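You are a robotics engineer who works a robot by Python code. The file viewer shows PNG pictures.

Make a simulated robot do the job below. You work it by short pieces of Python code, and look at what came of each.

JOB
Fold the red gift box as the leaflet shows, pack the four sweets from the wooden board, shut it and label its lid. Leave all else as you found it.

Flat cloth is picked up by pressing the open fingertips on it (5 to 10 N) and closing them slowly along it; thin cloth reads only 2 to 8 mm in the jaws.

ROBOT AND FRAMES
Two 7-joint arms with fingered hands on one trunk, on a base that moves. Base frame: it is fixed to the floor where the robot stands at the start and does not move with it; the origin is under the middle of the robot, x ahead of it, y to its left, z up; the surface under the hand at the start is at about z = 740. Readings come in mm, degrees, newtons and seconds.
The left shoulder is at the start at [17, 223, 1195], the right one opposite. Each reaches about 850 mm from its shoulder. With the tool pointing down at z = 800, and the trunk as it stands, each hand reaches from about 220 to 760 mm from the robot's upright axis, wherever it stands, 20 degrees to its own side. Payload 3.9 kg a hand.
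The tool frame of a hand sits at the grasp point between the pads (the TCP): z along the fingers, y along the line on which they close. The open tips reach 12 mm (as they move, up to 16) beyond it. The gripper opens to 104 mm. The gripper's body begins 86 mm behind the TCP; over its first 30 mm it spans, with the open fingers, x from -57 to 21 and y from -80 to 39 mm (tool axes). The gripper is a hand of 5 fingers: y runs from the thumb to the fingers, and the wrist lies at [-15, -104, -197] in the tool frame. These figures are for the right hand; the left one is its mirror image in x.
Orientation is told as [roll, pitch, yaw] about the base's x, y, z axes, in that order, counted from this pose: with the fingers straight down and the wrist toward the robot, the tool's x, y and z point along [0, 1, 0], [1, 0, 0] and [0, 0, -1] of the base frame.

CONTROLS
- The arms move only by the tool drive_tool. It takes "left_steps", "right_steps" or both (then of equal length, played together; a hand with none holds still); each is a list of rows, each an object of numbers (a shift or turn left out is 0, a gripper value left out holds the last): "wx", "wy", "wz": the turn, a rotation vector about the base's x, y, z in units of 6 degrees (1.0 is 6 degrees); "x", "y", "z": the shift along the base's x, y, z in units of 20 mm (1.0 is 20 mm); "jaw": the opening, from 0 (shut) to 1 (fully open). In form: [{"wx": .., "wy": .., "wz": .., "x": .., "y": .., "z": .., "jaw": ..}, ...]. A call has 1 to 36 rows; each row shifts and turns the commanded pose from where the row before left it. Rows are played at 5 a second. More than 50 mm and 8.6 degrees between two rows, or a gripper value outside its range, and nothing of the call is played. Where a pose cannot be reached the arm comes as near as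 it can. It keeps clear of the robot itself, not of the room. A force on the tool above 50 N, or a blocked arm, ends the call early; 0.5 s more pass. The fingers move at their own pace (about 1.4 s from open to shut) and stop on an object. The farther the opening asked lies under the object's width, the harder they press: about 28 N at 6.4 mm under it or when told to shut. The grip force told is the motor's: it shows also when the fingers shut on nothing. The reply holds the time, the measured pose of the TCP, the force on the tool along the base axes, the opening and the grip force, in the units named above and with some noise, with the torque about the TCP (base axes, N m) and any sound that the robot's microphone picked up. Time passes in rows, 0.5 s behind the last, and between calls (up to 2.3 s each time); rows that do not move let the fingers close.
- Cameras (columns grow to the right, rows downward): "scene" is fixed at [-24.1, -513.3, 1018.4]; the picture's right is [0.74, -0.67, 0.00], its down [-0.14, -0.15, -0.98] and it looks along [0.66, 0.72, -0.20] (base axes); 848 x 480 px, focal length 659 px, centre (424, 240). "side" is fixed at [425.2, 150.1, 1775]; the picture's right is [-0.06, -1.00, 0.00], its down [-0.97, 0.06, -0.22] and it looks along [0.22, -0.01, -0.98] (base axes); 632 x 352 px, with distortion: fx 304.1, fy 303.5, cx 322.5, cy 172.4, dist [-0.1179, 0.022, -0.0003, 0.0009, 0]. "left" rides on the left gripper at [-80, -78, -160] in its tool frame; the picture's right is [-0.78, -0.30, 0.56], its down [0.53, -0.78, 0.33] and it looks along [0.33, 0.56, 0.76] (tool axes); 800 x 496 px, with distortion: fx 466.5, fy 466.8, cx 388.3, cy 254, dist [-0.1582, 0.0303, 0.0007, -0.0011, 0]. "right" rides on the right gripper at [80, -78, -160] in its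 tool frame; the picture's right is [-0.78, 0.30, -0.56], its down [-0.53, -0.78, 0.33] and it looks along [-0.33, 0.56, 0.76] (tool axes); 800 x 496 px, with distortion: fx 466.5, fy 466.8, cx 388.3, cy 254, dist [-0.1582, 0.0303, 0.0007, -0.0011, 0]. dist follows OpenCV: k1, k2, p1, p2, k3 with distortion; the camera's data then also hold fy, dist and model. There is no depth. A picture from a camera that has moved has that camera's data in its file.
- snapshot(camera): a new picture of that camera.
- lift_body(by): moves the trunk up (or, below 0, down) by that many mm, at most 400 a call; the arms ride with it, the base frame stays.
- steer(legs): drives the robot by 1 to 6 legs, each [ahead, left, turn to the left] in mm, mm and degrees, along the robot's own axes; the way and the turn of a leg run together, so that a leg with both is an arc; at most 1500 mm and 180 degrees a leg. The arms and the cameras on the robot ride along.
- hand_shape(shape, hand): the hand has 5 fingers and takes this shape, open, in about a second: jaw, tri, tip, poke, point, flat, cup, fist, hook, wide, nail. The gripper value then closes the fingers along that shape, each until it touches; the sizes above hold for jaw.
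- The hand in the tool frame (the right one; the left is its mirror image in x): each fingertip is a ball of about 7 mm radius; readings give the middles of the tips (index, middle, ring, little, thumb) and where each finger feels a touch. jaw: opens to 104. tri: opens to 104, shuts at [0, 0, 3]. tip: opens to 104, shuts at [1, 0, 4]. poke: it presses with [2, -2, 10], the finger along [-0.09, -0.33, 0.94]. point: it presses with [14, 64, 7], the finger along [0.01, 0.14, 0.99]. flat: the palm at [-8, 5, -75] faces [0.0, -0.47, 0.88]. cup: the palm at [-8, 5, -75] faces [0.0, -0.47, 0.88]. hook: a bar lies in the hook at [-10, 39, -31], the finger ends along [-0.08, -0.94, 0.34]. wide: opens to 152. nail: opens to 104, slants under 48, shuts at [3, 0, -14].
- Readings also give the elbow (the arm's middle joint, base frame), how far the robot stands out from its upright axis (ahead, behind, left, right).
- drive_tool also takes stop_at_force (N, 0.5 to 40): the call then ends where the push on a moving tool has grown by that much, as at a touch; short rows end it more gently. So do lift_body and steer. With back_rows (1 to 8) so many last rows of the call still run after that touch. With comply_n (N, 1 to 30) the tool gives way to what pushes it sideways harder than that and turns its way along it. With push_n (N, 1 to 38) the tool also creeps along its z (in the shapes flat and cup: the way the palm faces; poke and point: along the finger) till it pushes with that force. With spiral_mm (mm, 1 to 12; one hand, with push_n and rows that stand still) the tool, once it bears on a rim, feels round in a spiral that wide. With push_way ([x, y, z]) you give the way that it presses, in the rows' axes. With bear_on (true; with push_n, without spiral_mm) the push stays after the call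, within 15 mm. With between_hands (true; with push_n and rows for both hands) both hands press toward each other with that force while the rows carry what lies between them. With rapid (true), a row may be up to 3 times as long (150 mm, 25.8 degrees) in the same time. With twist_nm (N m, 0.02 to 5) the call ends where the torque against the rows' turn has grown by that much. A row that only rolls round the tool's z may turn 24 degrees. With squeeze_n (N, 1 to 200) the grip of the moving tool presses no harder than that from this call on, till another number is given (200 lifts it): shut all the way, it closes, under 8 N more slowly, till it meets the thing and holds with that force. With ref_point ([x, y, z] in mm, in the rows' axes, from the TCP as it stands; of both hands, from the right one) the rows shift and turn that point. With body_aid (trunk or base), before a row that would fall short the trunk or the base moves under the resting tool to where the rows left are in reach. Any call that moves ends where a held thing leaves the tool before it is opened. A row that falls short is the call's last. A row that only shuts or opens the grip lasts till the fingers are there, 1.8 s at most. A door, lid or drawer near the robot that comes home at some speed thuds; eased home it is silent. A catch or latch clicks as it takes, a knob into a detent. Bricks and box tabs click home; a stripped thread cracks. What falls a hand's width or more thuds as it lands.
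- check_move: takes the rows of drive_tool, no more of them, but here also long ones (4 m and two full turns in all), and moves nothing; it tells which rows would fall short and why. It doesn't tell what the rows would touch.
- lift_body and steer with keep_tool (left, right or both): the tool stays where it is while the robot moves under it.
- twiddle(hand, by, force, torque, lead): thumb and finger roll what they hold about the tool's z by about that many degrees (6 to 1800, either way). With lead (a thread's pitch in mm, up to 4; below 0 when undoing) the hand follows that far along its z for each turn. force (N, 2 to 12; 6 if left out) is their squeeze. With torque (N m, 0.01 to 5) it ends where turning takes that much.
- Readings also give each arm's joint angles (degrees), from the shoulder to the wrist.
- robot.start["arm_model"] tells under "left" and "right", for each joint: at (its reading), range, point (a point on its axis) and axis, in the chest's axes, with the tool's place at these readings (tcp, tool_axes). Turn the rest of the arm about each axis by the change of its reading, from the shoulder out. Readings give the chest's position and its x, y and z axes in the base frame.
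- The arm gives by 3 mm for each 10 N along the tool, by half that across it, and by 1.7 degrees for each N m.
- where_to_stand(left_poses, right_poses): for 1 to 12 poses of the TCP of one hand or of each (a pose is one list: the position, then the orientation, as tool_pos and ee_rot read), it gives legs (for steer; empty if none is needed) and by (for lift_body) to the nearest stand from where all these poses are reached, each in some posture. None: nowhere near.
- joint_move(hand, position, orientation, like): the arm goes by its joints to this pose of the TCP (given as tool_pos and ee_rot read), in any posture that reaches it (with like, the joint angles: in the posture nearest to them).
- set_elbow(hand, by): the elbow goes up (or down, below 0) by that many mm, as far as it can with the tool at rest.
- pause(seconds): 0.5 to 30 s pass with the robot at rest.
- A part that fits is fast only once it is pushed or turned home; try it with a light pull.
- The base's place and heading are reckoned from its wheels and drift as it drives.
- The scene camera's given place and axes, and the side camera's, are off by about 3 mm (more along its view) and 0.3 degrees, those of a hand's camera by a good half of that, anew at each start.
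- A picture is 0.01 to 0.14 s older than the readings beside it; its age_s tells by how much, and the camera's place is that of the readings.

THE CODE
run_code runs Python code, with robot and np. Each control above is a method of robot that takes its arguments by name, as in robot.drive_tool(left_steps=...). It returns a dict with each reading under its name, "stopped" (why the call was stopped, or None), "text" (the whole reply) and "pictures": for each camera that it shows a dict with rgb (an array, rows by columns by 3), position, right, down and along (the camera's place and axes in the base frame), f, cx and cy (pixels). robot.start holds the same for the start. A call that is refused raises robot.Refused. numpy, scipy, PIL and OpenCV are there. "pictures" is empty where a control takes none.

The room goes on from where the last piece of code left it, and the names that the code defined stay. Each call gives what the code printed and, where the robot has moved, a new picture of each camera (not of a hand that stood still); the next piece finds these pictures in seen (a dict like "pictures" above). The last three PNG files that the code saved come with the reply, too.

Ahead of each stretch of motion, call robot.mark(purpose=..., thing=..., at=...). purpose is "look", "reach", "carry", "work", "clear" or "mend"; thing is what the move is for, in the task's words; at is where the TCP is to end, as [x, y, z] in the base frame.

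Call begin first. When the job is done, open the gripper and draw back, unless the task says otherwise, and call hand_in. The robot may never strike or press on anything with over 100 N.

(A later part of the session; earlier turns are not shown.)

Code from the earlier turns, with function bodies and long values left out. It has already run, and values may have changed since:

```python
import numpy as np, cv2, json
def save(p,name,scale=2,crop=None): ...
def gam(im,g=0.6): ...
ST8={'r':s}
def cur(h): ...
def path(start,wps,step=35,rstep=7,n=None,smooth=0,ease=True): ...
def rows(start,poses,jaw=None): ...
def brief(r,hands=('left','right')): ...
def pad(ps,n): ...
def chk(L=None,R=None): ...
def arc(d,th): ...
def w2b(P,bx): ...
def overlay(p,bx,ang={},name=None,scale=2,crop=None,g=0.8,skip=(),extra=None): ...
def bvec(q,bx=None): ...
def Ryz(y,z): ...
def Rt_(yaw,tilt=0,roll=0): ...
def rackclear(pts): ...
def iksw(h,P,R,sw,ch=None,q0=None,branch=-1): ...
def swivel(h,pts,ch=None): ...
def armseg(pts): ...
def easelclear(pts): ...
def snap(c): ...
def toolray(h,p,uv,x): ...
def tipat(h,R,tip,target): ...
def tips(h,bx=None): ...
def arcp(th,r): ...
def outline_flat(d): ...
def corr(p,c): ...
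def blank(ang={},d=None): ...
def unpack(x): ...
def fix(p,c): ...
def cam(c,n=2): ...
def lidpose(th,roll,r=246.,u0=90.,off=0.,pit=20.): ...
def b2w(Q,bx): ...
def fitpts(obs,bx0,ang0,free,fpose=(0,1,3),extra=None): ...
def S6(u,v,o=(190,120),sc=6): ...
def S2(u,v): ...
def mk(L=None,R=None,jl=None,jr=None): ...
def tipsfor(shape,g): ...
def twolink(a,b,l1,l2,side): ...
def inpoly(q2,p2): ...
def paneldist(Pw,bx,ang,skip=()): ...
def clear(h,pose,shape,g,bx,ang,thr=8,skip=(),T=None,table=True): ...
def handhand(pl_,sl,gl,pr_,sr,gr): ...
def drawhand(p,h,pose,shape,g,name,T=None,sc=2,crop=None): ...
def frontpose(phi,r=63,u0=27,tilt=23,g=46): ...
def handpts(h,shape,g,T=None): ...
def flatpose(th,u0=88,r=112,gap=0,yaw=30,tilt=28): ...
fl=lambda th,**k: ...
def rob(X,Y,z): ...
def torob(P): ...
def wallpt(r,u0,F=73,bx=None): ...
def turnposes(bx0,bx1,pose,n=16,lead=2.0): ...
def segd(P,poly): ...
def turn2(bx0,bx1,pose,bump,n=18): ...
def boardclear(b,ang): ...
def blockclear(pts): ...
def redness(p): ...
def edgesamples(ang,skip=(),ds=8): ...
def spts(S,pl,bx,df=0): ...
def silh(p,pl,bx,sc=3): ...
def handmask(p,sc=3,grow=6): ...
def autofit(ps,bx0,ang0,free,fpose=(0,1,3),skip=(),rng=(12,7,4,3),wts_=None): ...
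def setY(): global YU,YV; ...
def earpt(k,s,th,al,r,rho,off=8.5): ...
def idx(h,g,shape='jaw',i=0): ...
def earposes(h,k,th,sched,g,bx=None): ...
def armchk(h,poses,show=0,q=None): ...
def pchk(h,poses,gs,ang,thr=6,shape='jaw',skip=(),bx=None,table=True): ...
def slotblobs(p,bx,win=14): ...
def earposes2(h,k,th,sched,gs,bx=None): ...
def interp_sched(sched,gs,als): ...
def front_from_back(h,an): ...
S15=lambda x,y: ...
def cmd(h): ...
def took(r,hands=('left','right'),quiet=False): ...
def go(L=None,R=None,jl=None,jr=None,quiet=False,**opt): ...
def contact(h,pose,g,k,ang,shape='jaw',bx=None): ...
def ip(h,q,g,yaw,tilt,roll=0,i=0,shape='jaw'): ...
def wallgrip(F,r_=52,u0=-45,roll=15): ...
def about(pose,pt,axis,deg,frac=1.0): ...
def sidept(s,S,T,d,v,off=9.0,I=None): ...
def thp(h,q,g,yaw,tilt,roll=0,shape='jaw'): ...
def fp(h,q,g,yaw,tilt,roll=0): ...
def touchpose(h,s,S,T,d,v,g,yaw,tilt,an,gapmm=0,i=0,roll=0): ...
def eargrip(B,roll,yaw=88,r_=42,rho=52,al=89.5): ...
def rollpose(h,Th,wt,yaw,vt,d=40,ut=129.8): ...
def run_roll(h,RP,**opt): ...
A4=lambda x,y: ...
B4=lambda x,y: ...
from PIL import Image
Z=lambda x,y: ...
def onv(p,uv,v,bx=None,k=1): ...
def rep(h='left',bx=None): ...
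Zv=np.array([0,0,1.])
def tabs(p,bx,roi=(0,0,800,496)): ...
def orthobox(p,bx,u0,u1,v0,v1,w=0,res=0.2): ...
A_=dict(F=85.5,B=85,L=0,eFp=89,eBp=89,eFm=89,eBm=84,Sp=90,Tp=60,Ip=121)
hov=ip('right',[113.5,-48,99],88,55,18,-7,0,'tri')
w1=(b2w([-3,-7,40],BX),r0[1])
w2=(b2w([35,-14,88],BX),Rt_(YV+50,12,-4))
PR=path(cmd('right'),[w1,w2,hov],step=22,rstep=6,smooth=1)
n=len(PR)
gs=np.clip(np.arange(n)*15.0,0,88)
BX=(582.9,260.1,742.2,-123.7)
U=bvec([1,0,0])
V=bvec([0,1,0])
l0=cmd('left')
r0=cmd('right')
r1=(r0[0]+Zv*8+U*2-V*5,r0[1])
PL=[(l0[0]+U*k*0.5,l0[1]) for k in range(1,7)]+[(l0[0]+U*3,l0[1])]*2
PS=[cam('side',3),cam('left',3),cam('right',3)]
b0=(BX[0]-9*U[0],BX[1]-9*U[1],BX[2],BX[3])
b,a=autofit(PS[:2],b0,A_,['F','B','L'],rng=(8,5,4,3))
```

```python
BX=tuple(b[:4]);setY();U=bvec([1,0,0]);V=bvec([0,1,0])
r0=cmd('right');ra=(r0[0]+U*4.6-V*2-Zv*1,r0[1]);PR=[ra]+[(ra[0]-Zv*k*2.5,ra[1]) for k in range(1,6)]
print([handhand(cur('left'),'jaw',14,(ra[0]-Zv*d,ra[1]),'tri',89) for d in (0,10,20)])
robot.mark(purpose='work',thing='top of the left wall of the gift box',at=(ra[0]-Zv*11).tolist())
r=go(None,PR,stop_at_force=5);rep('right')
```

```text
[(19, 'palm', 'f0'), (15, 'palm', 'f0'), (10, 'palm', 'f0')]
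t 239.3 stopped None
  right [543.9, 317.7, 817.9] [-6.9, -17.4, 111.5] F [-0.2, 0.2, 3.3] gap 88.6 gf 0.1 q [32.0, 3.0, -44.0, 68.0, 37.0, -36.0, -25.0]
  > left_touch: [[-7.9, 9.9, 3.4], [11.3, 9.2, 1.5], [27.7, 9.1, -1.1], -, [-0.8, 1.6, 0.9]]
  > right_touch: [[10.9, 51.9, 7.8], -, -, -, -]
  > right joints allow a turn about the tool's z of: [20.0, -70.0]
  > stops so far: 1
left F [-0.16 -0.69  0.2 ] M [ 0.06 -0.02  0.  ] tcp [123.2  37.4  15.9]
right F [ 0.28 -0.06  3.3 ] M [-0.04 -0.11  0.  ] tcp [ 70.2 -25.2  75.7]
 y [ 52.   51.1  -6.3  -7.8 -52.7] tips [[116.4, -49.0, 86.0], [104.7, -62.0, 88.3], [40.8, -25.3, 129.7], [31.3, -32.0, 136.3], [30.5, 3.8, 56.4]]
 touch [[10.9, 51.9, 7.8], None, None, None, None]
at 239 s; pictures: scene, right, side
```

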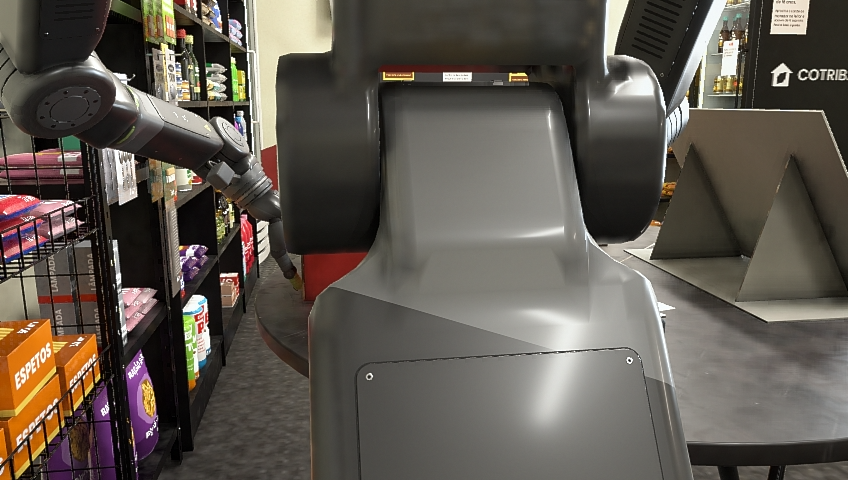

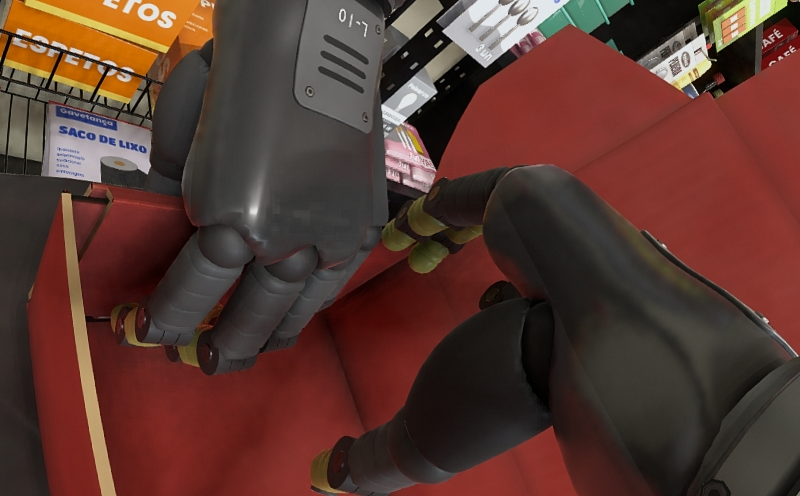

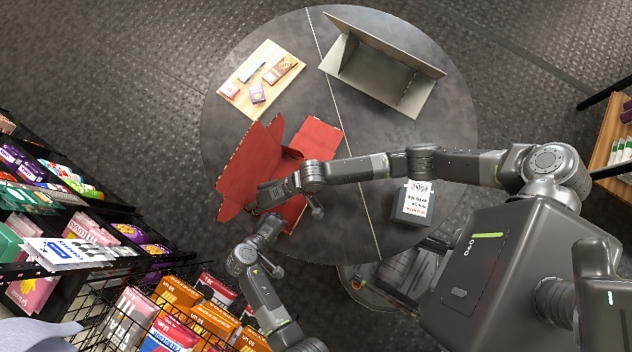

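```python
r=ST8['r'];P,R=cur('right');print(w2b(P+R@np.array(r['right_touch'][0]),BX).round(1),r['right_fingertips'][0])
P2=[cam('left',3),cam('right',3)]
a1=cv2.resize(gam(PS[1]['rgb'],0.7)[170:250,340:440],None,fx=8,fy=8,interpolation=cv2.INTER_CUBIC);a2=cv2.resize(gam(P2[0]['rgb'],0.7)[170:250,340:440],None,fx=8,fy=8,interpolation=cv2.INTER_CUBIC)
Image.fromarray(np.hstack([a1,a2])).save('a.png');save(gam(P2[1]['rgb'],0.7),'b.png',4,(20,150,460,380))
```

```text
[118.  -48.5  82.6] [9.2, 52.0, 4.4]
at 239 s; pictures: a.png, b.png
```

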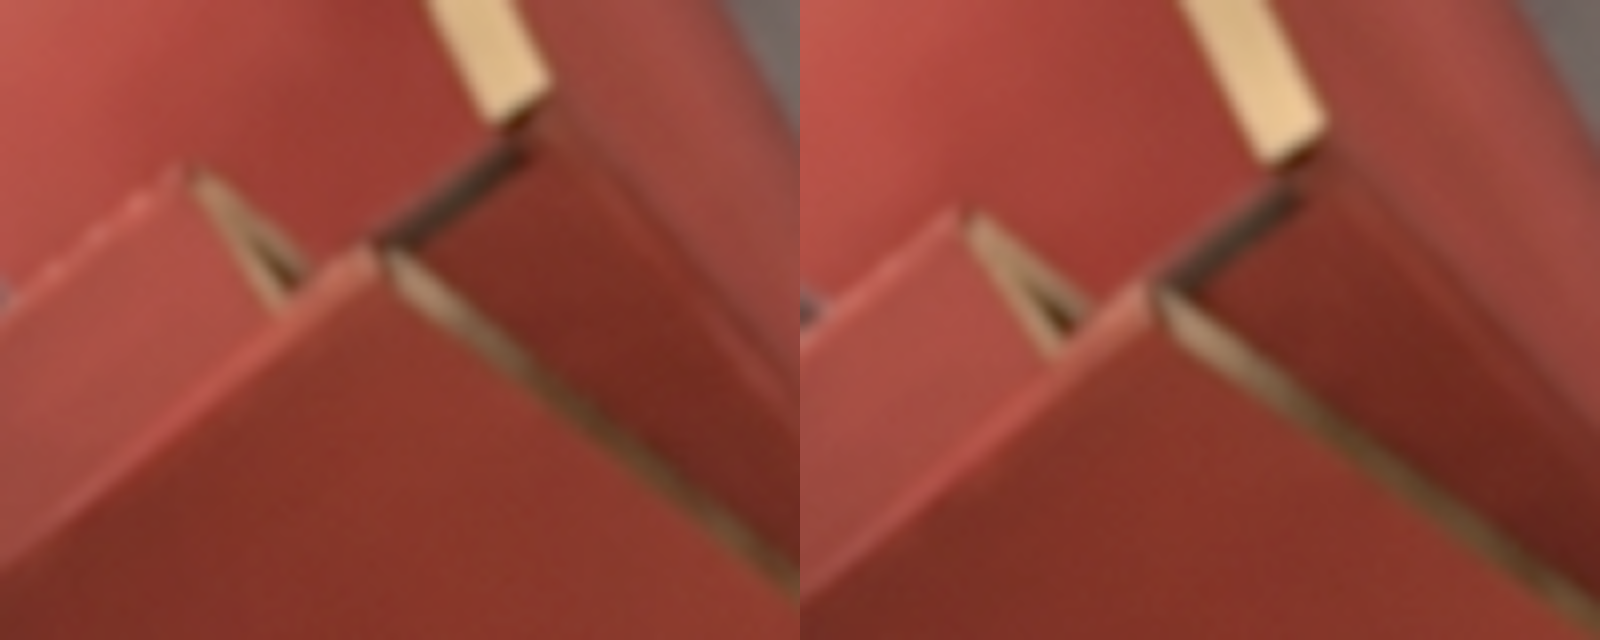

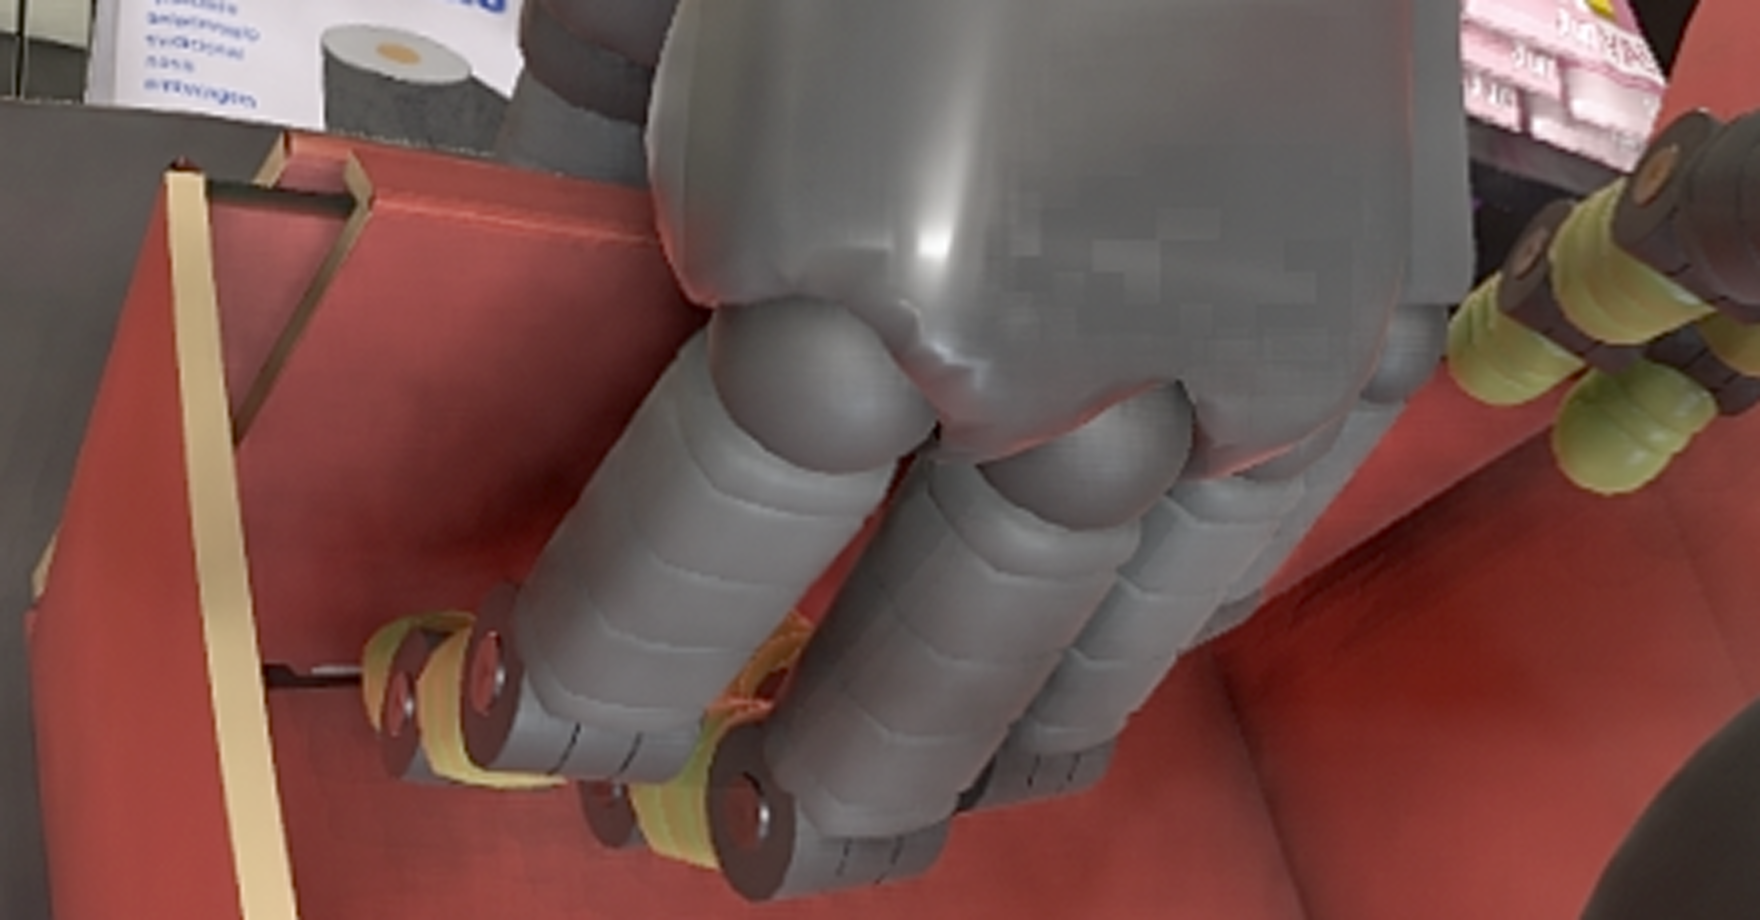

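```python
r0=cmd('right');PR=[(r0[0]-Zv*k*2.5-U*k*0.5,r0[1]) for k in range(1,7)]
robot.mark(purpose='work',thing='top of the left wall of the gift box',at=(r0[0]-Zv*4).tolist())
r=go(None,PR,stop_at_force=22);rep('right')
P2=[cam('left',3),cam('right',3)];save(gam(P2[1]['rgb'],0.7),'b.png',4,(20,150,460,380))
```

```text
t 241.0 stopped None
  right [544.7, 316.5, 811.6] [-6.9, -19.3, 111.7] F [-0.5, -2.6, 14.1] gap 89.5 gf 0.1 q [32.0, 4.0, -45.0, 66.0, 41.0, -33.0, -28.0]
  > left_touch: [[-5.7, 10.0, 3.1], [11.2, 8.9, 2.5], [26.3, 8.1, -0.9], -, [0.1, -0.3, 0.3]]
  > right_touch: [[10.9, 60.6, 7.1], -, -, -, -]
  > right joints allow a turn about the tool's z of: [20.0, -60.0]
  > stops so far: 1
left F [ 0.41 -0.1  -0.6 ] M [ 0.02 -0.03 -0.07] tcp [124.7  38.6  16.2]
right F [-0.95  2.47 14.1 ] M [-0.44 -0.75  0.06] tcp [ 68.9 -24.6  69.4]
 y [ 56.1  51.1  -6.3  -7.8 -52.7] tips [[117.9, -49.4, 84.4], [103.1, -61.0, 83.6], [38.1, -23.7, 122.6], [28.4, -30.4, 129.0], [29.6, 3.9, 48.5]]
 touch [[10.9, 60.6, 7.1], None, None, None, None]
at 241 s; pictures: scene, right, side, b.png
```

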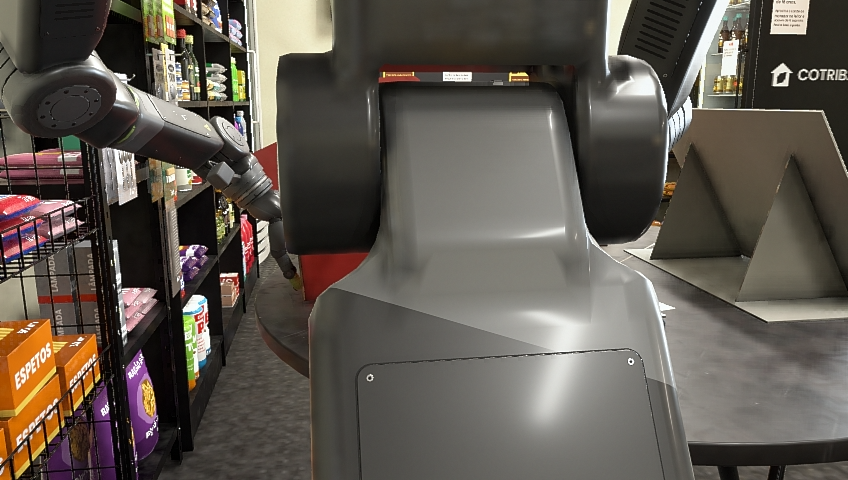

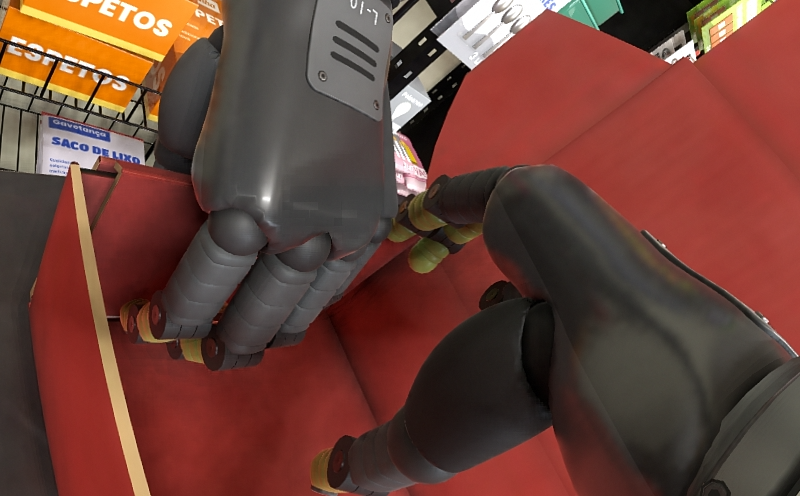

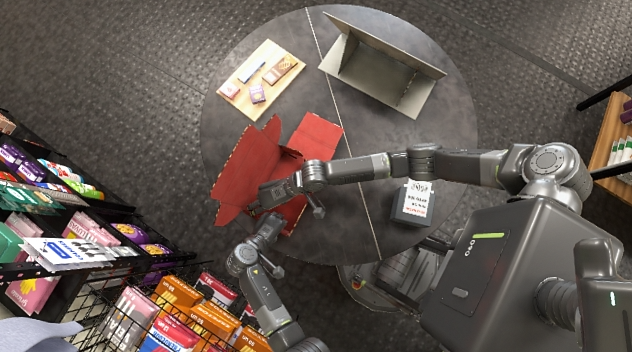

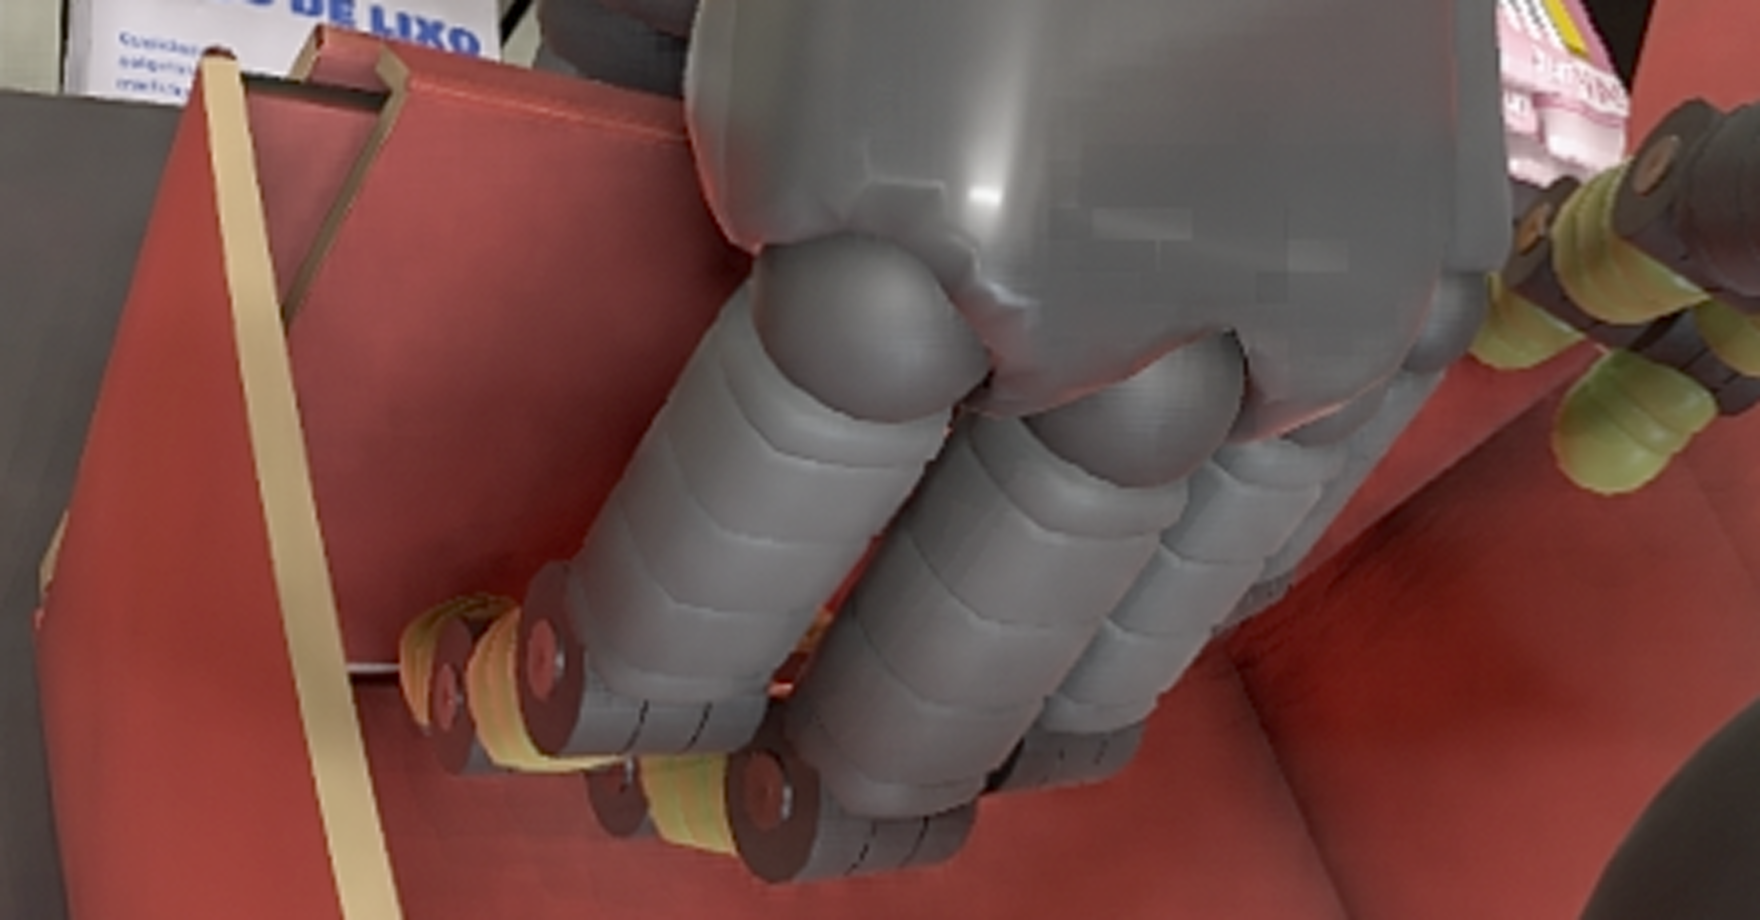

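```python
PS=[cam('side',3)]+P2
b,a=autofit(PS[:2],BX,A_,['F','B','L'],rng=(12,8,5,4,3))
r=ST8['r'];P,R=cur('right');print('touch',w2b(P+R@np.array(r['right_touch'][0]),b).round(1),r['right_fingertips'][0],tips('right',b)[:2],tips('left',b))
a1=cv2.resize(gam(P2[0]['rgb'],0.7)[170:250,340:440],None,fx=8,fy=8,interpolation=cv2.INTER_CUBIC)
Image.fromarray(np.hstack([a2,a1])).save('a.png');save(P2[0],'b.png',2)
save(PS[0],'c.png',8,(190,100,360,260))
```

```text
pose [ 589.8  263.4  742.2 -119.4    0.     0. ] {'F': 81.1, 'B': 85.3, 'L': -2.9} sd [0.4 0.5 0.2 3.3 1.  1.3] n [153, 16] med 0.67
touch [118.3 -54.   81.5] [9.6, 56.1, 2.6] [[113.3 -50.9  84.4]
 [ 98.  -61.9  83.6]] [[109.9  43.   13.5]
 [109.4  26.9  14.8]
 [109.   10.3  17.4]
 [106.9  -5.5  30.1]
 [127.9  36.2  15.2]]
at 241 s; pictures: a.png, b.png, c.png
```

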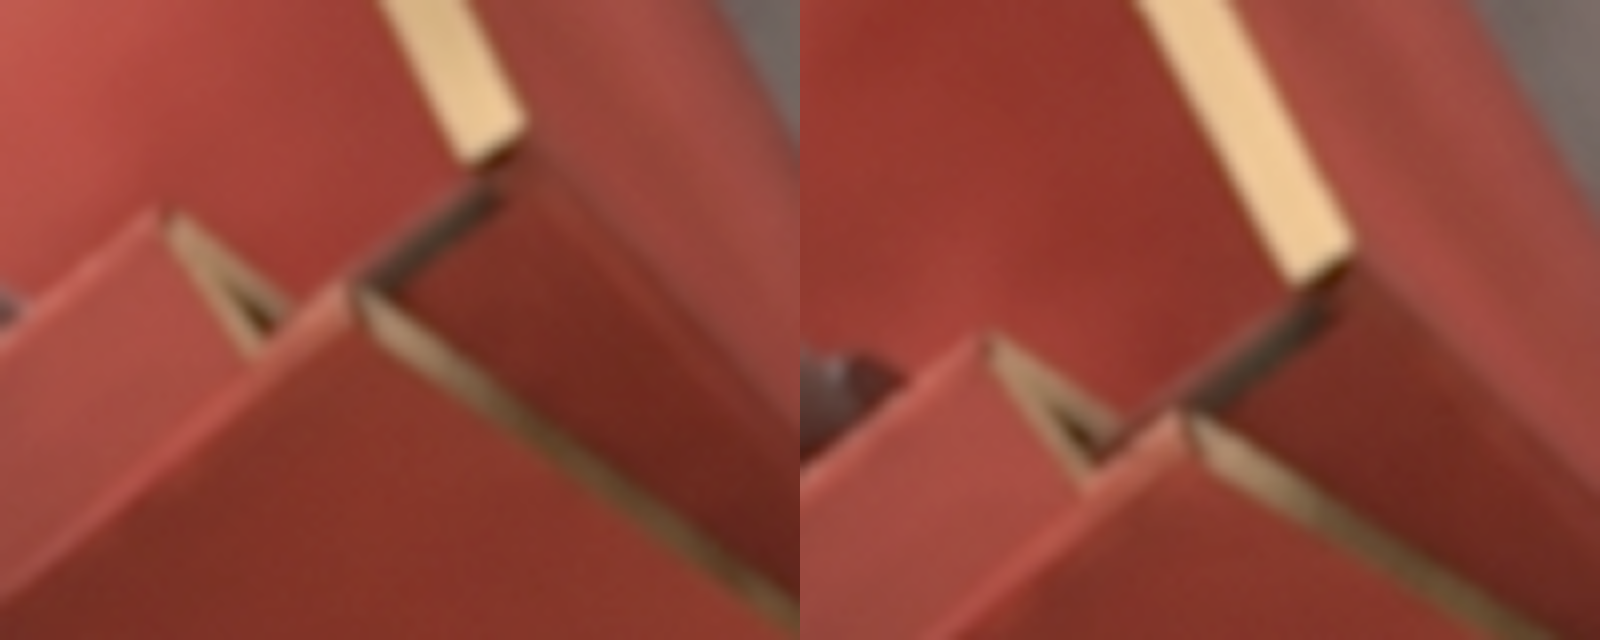

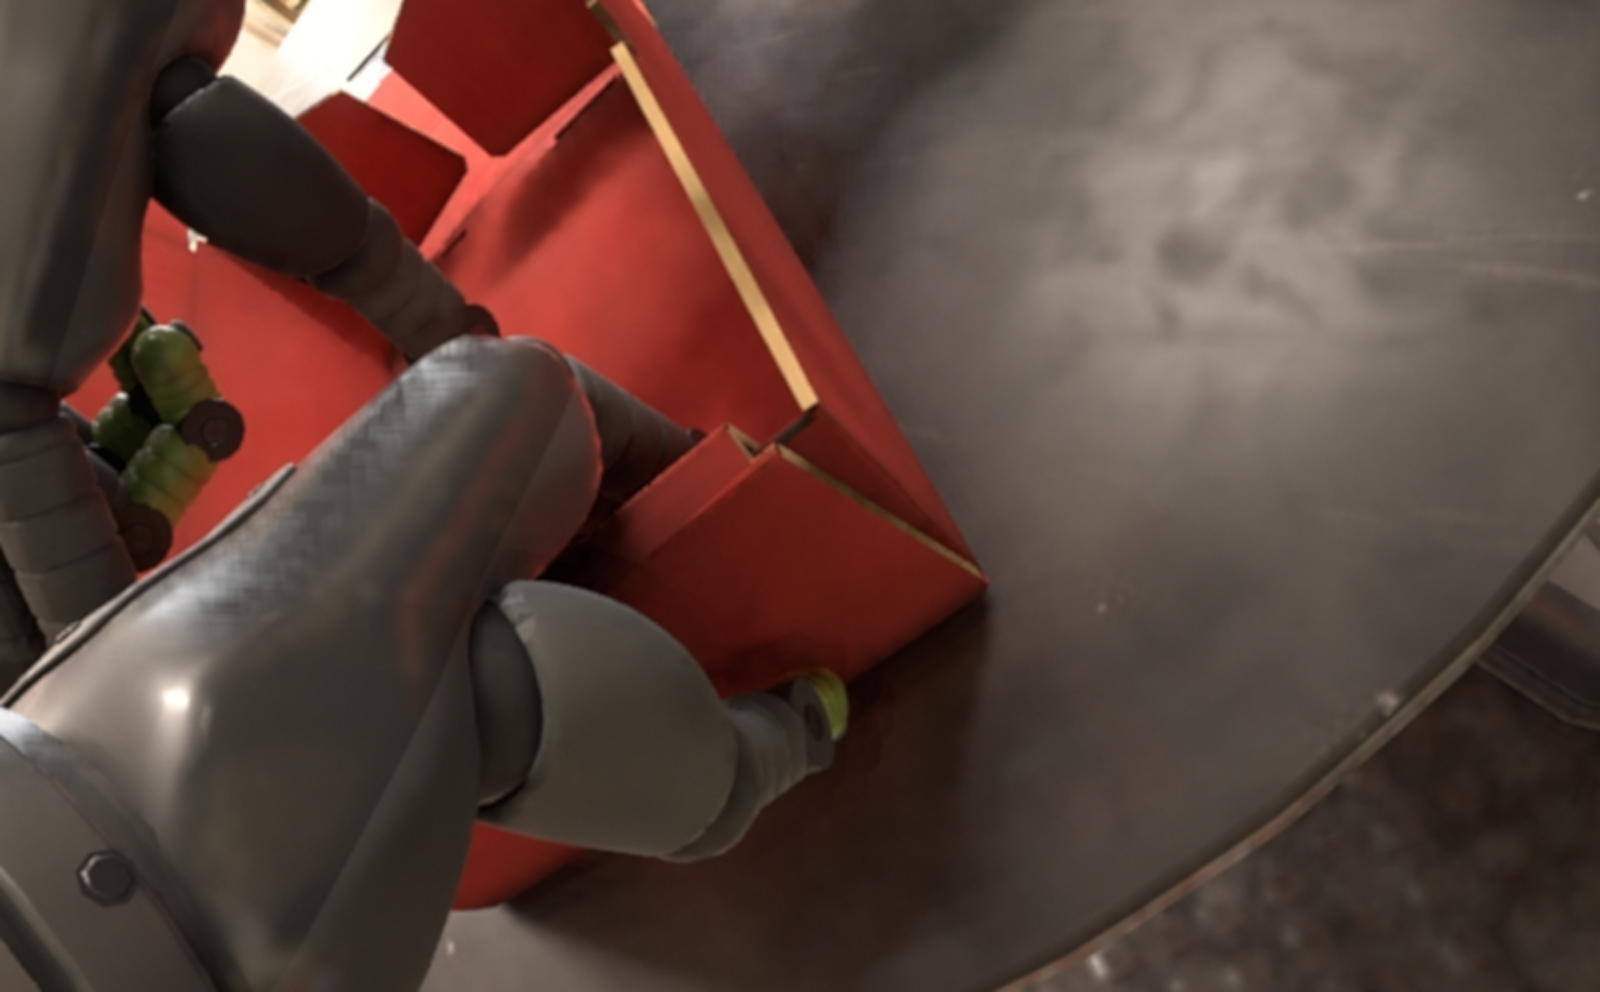

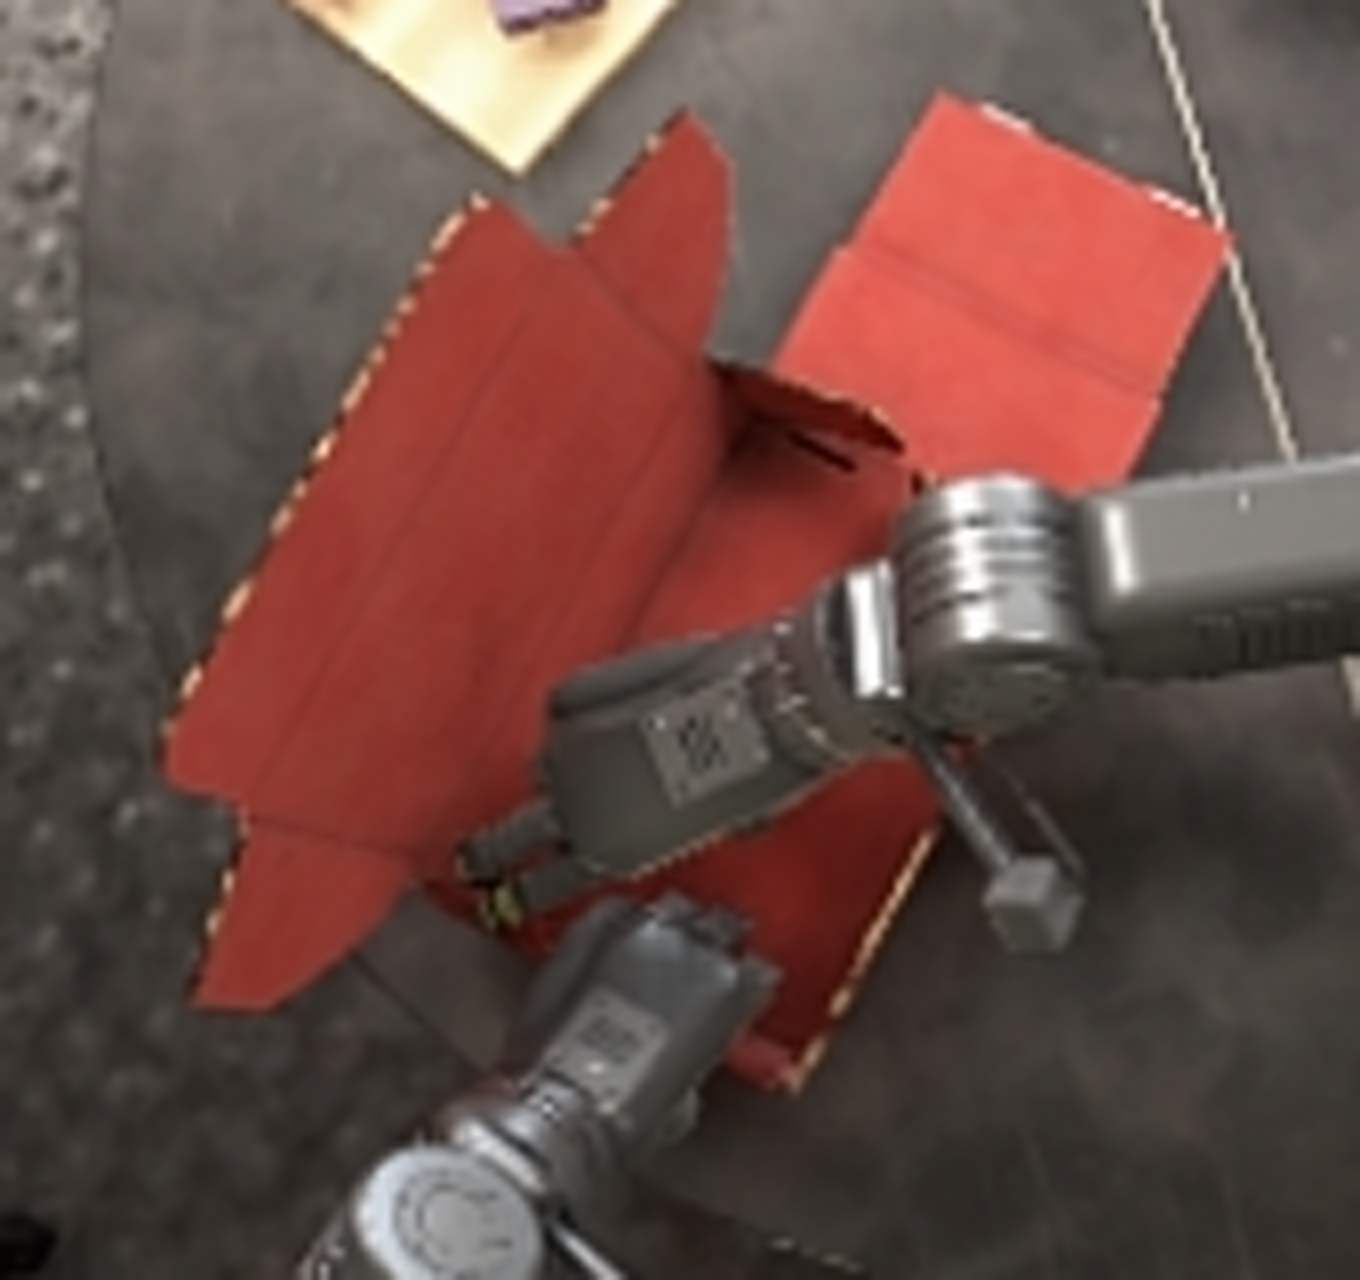

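```python
A_.update(Tp=75,Ip=105)
def tiltbx(bx,t):
    # tilt about the left base edge, right side up by t deg
    b=list(bx[:4])+[0,t];e0=b2w([123,0,-2],bx[:4]);e1=b2w([123,0,-2],b);b[0]+=e0[0]-e1[0];b[1]+=e0[1]-e1[1];b[2]+=e0[2]-e1[2];return tuple(b)
print(b2w([-286,0,0],tiltbx(BX,4)))
b,a=autofit(PS[:2],tiltbx((589.8,263.4,742.2,-120),4),A_,['F','B','L','Sm'],fpose=(0,1,2,3,4,5),rng=(12,8,5,4,3))
overlay(PS[0],b,a,'c.png',6,(190,100,360,260));overlay(PS[1],b,a,'b.png',2)
print(b2w([[123,80,-2],[123,-80,-2],[-122,0,-2],[115.2,-50,80],[122,-50,79]],b).round(1))
P,R=cur('right');print(P+R@np.array(r['right_fingertips'][0]))
```

```text
[832.35149102 109.14088497 770.72552586]
pose [ 590.7  259.7  752.2 -120.9   -2.4    4.5] {'F': 89.9, 'B': 82.5, 'L': -1.5, 'Sm': -0.6} sd [1.2 0.4 1.7 0.1 1.4 0.4 2.  1.3 1.3 1.3] n [224, 83] med 0.48
[[444.8 254.5 737.1]
 [526.9 391.6 743.9]
 [695.  196.8 759.8]
 [510.9 362.2 824.9]
 [505.2 365.7 823.4]]
[516.101703   363.4334597  826.61724907]
at 241 s; pictures: c.png, b.png
```

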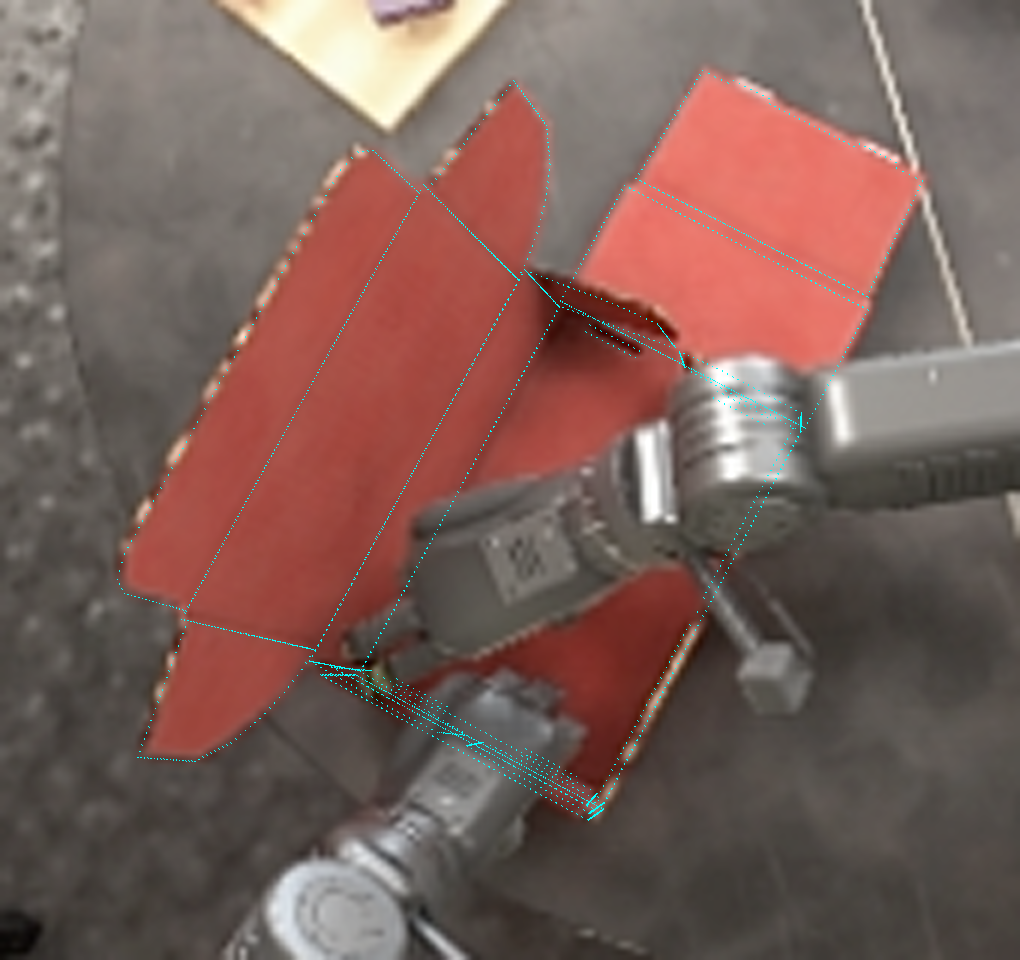

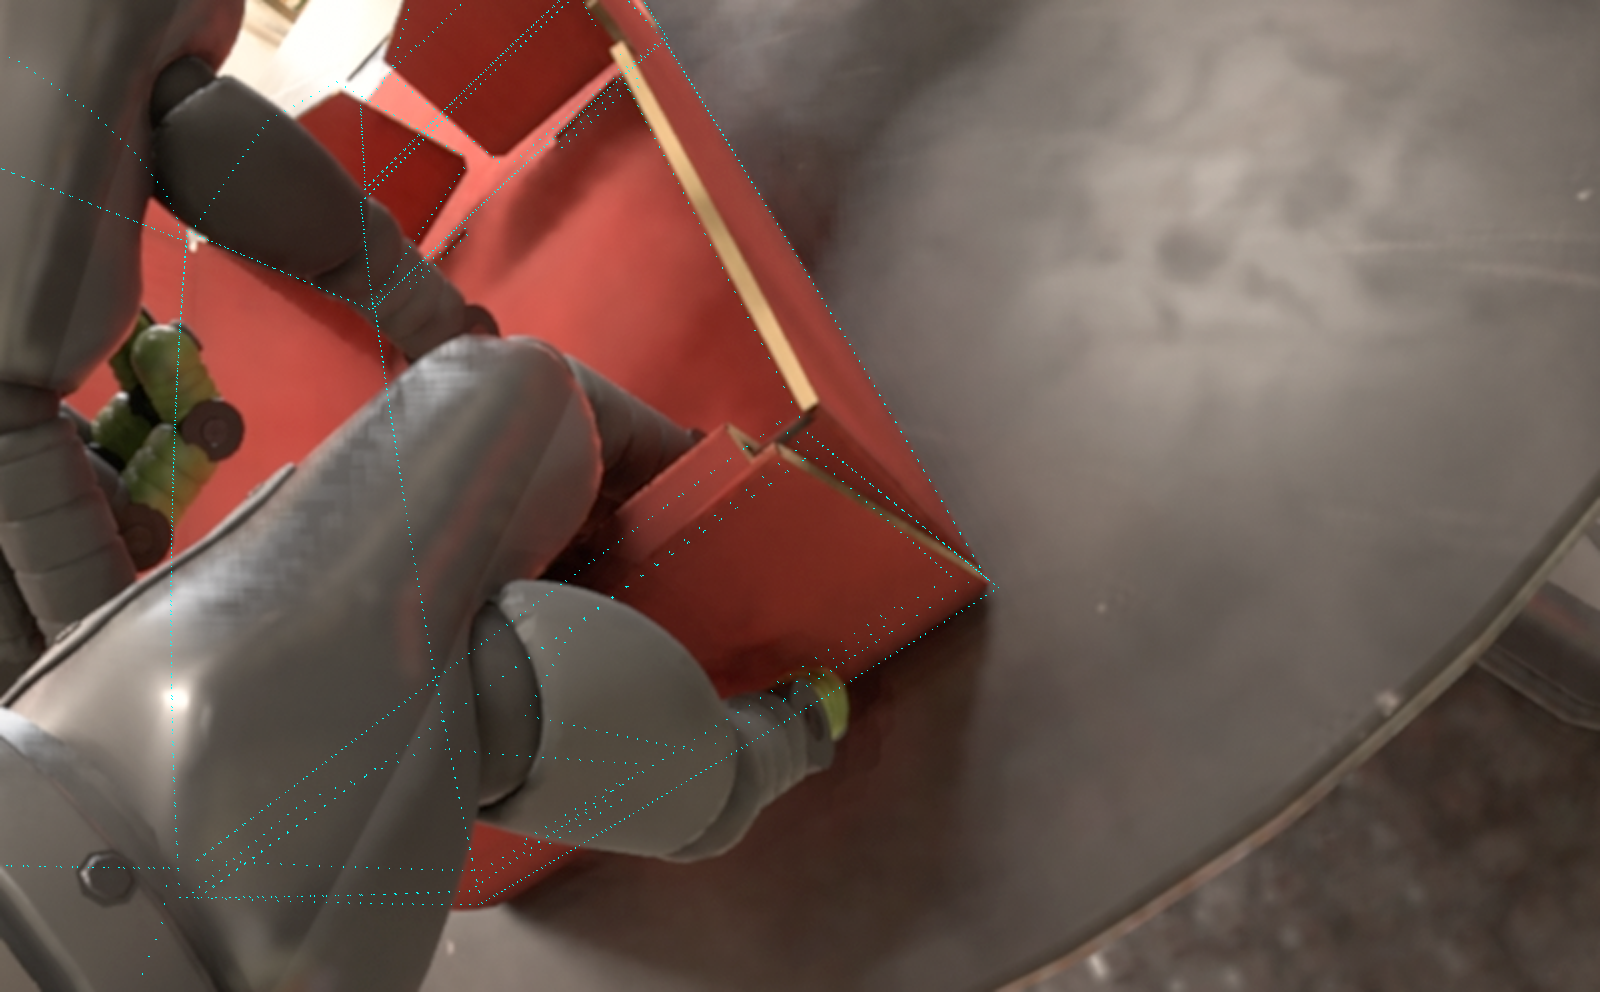

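```python
BX=(590.0,260.0,742.2,-120.9);setY();U=bvec([1,0,0]);V=bvec([0,1,0])
r0=cmd('right');PR=[(r0[0]-Zv*k*2.2-U*k*1.3+V*k*0.4,r0[1]) for k in range(1,7)]
r=go(None,PR,stop_at_force=16);rep('right')
P2=[cam('left',3),cam('right',3)];save(gam(P2[1]['rgb'],0.7),'b.png',4,(20,130,460,380))
a2=a1;a1=cv2.resize(gam(P2[0]['rgb'],0.7)[170:250,340:440],None,fx=8,fy=8,interpolation=cv2.INTER_CUBIC);Image.fromarray(np.hstack([a2,a1])).save('a.png')
```

```text
t 242.8 stopped None
  right [548.2, 314.1, 809.7] [-6.9, -21.3, 111.8] F [-0.6, -1.2, 24.4] gap 88.8 gf 0.1 q [31.0, 5.0, -45.0, 66.0, 44.0, -30.0, -30.0]
  > left_touch: [[-3.9, 9.3, 3.5], [11.2, 9.3, 2.5], [25.3, 8.0, -0.8], -, [0.8, 0.0, 2.1]]
  > right_touch: [[8.9, 60.1, 6.5], -, -, -, -]
  > right joints allow a turn about the tool's z of: [20.0, -60.0]
  > stops so far: 1
left F [-0.67 -0.05  0.3 ] M [ 0.04 -0.1  -0.07] tcp [124.6  37.5  15.9]
right F [-0.1   1.34 24.4 ] M [-0.76 -1.33  0.14] tcp [ 63.6 -25.   67.5]
 y [ 56.   51.1  -6.3  -7.8 -52.7] tips [[112.0, -50.0, 84.1], [96.9, -61.5, 83.4], [31.4, -22.5, 119.8], [21.4, -28.9, 126.1], [25.4, 3.6, 44.9]]
 touch [[8.9, 60.1, 6.5], None, None, None, None]
at 243 s; pictures: scene, right, side, b.png, a.png
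```

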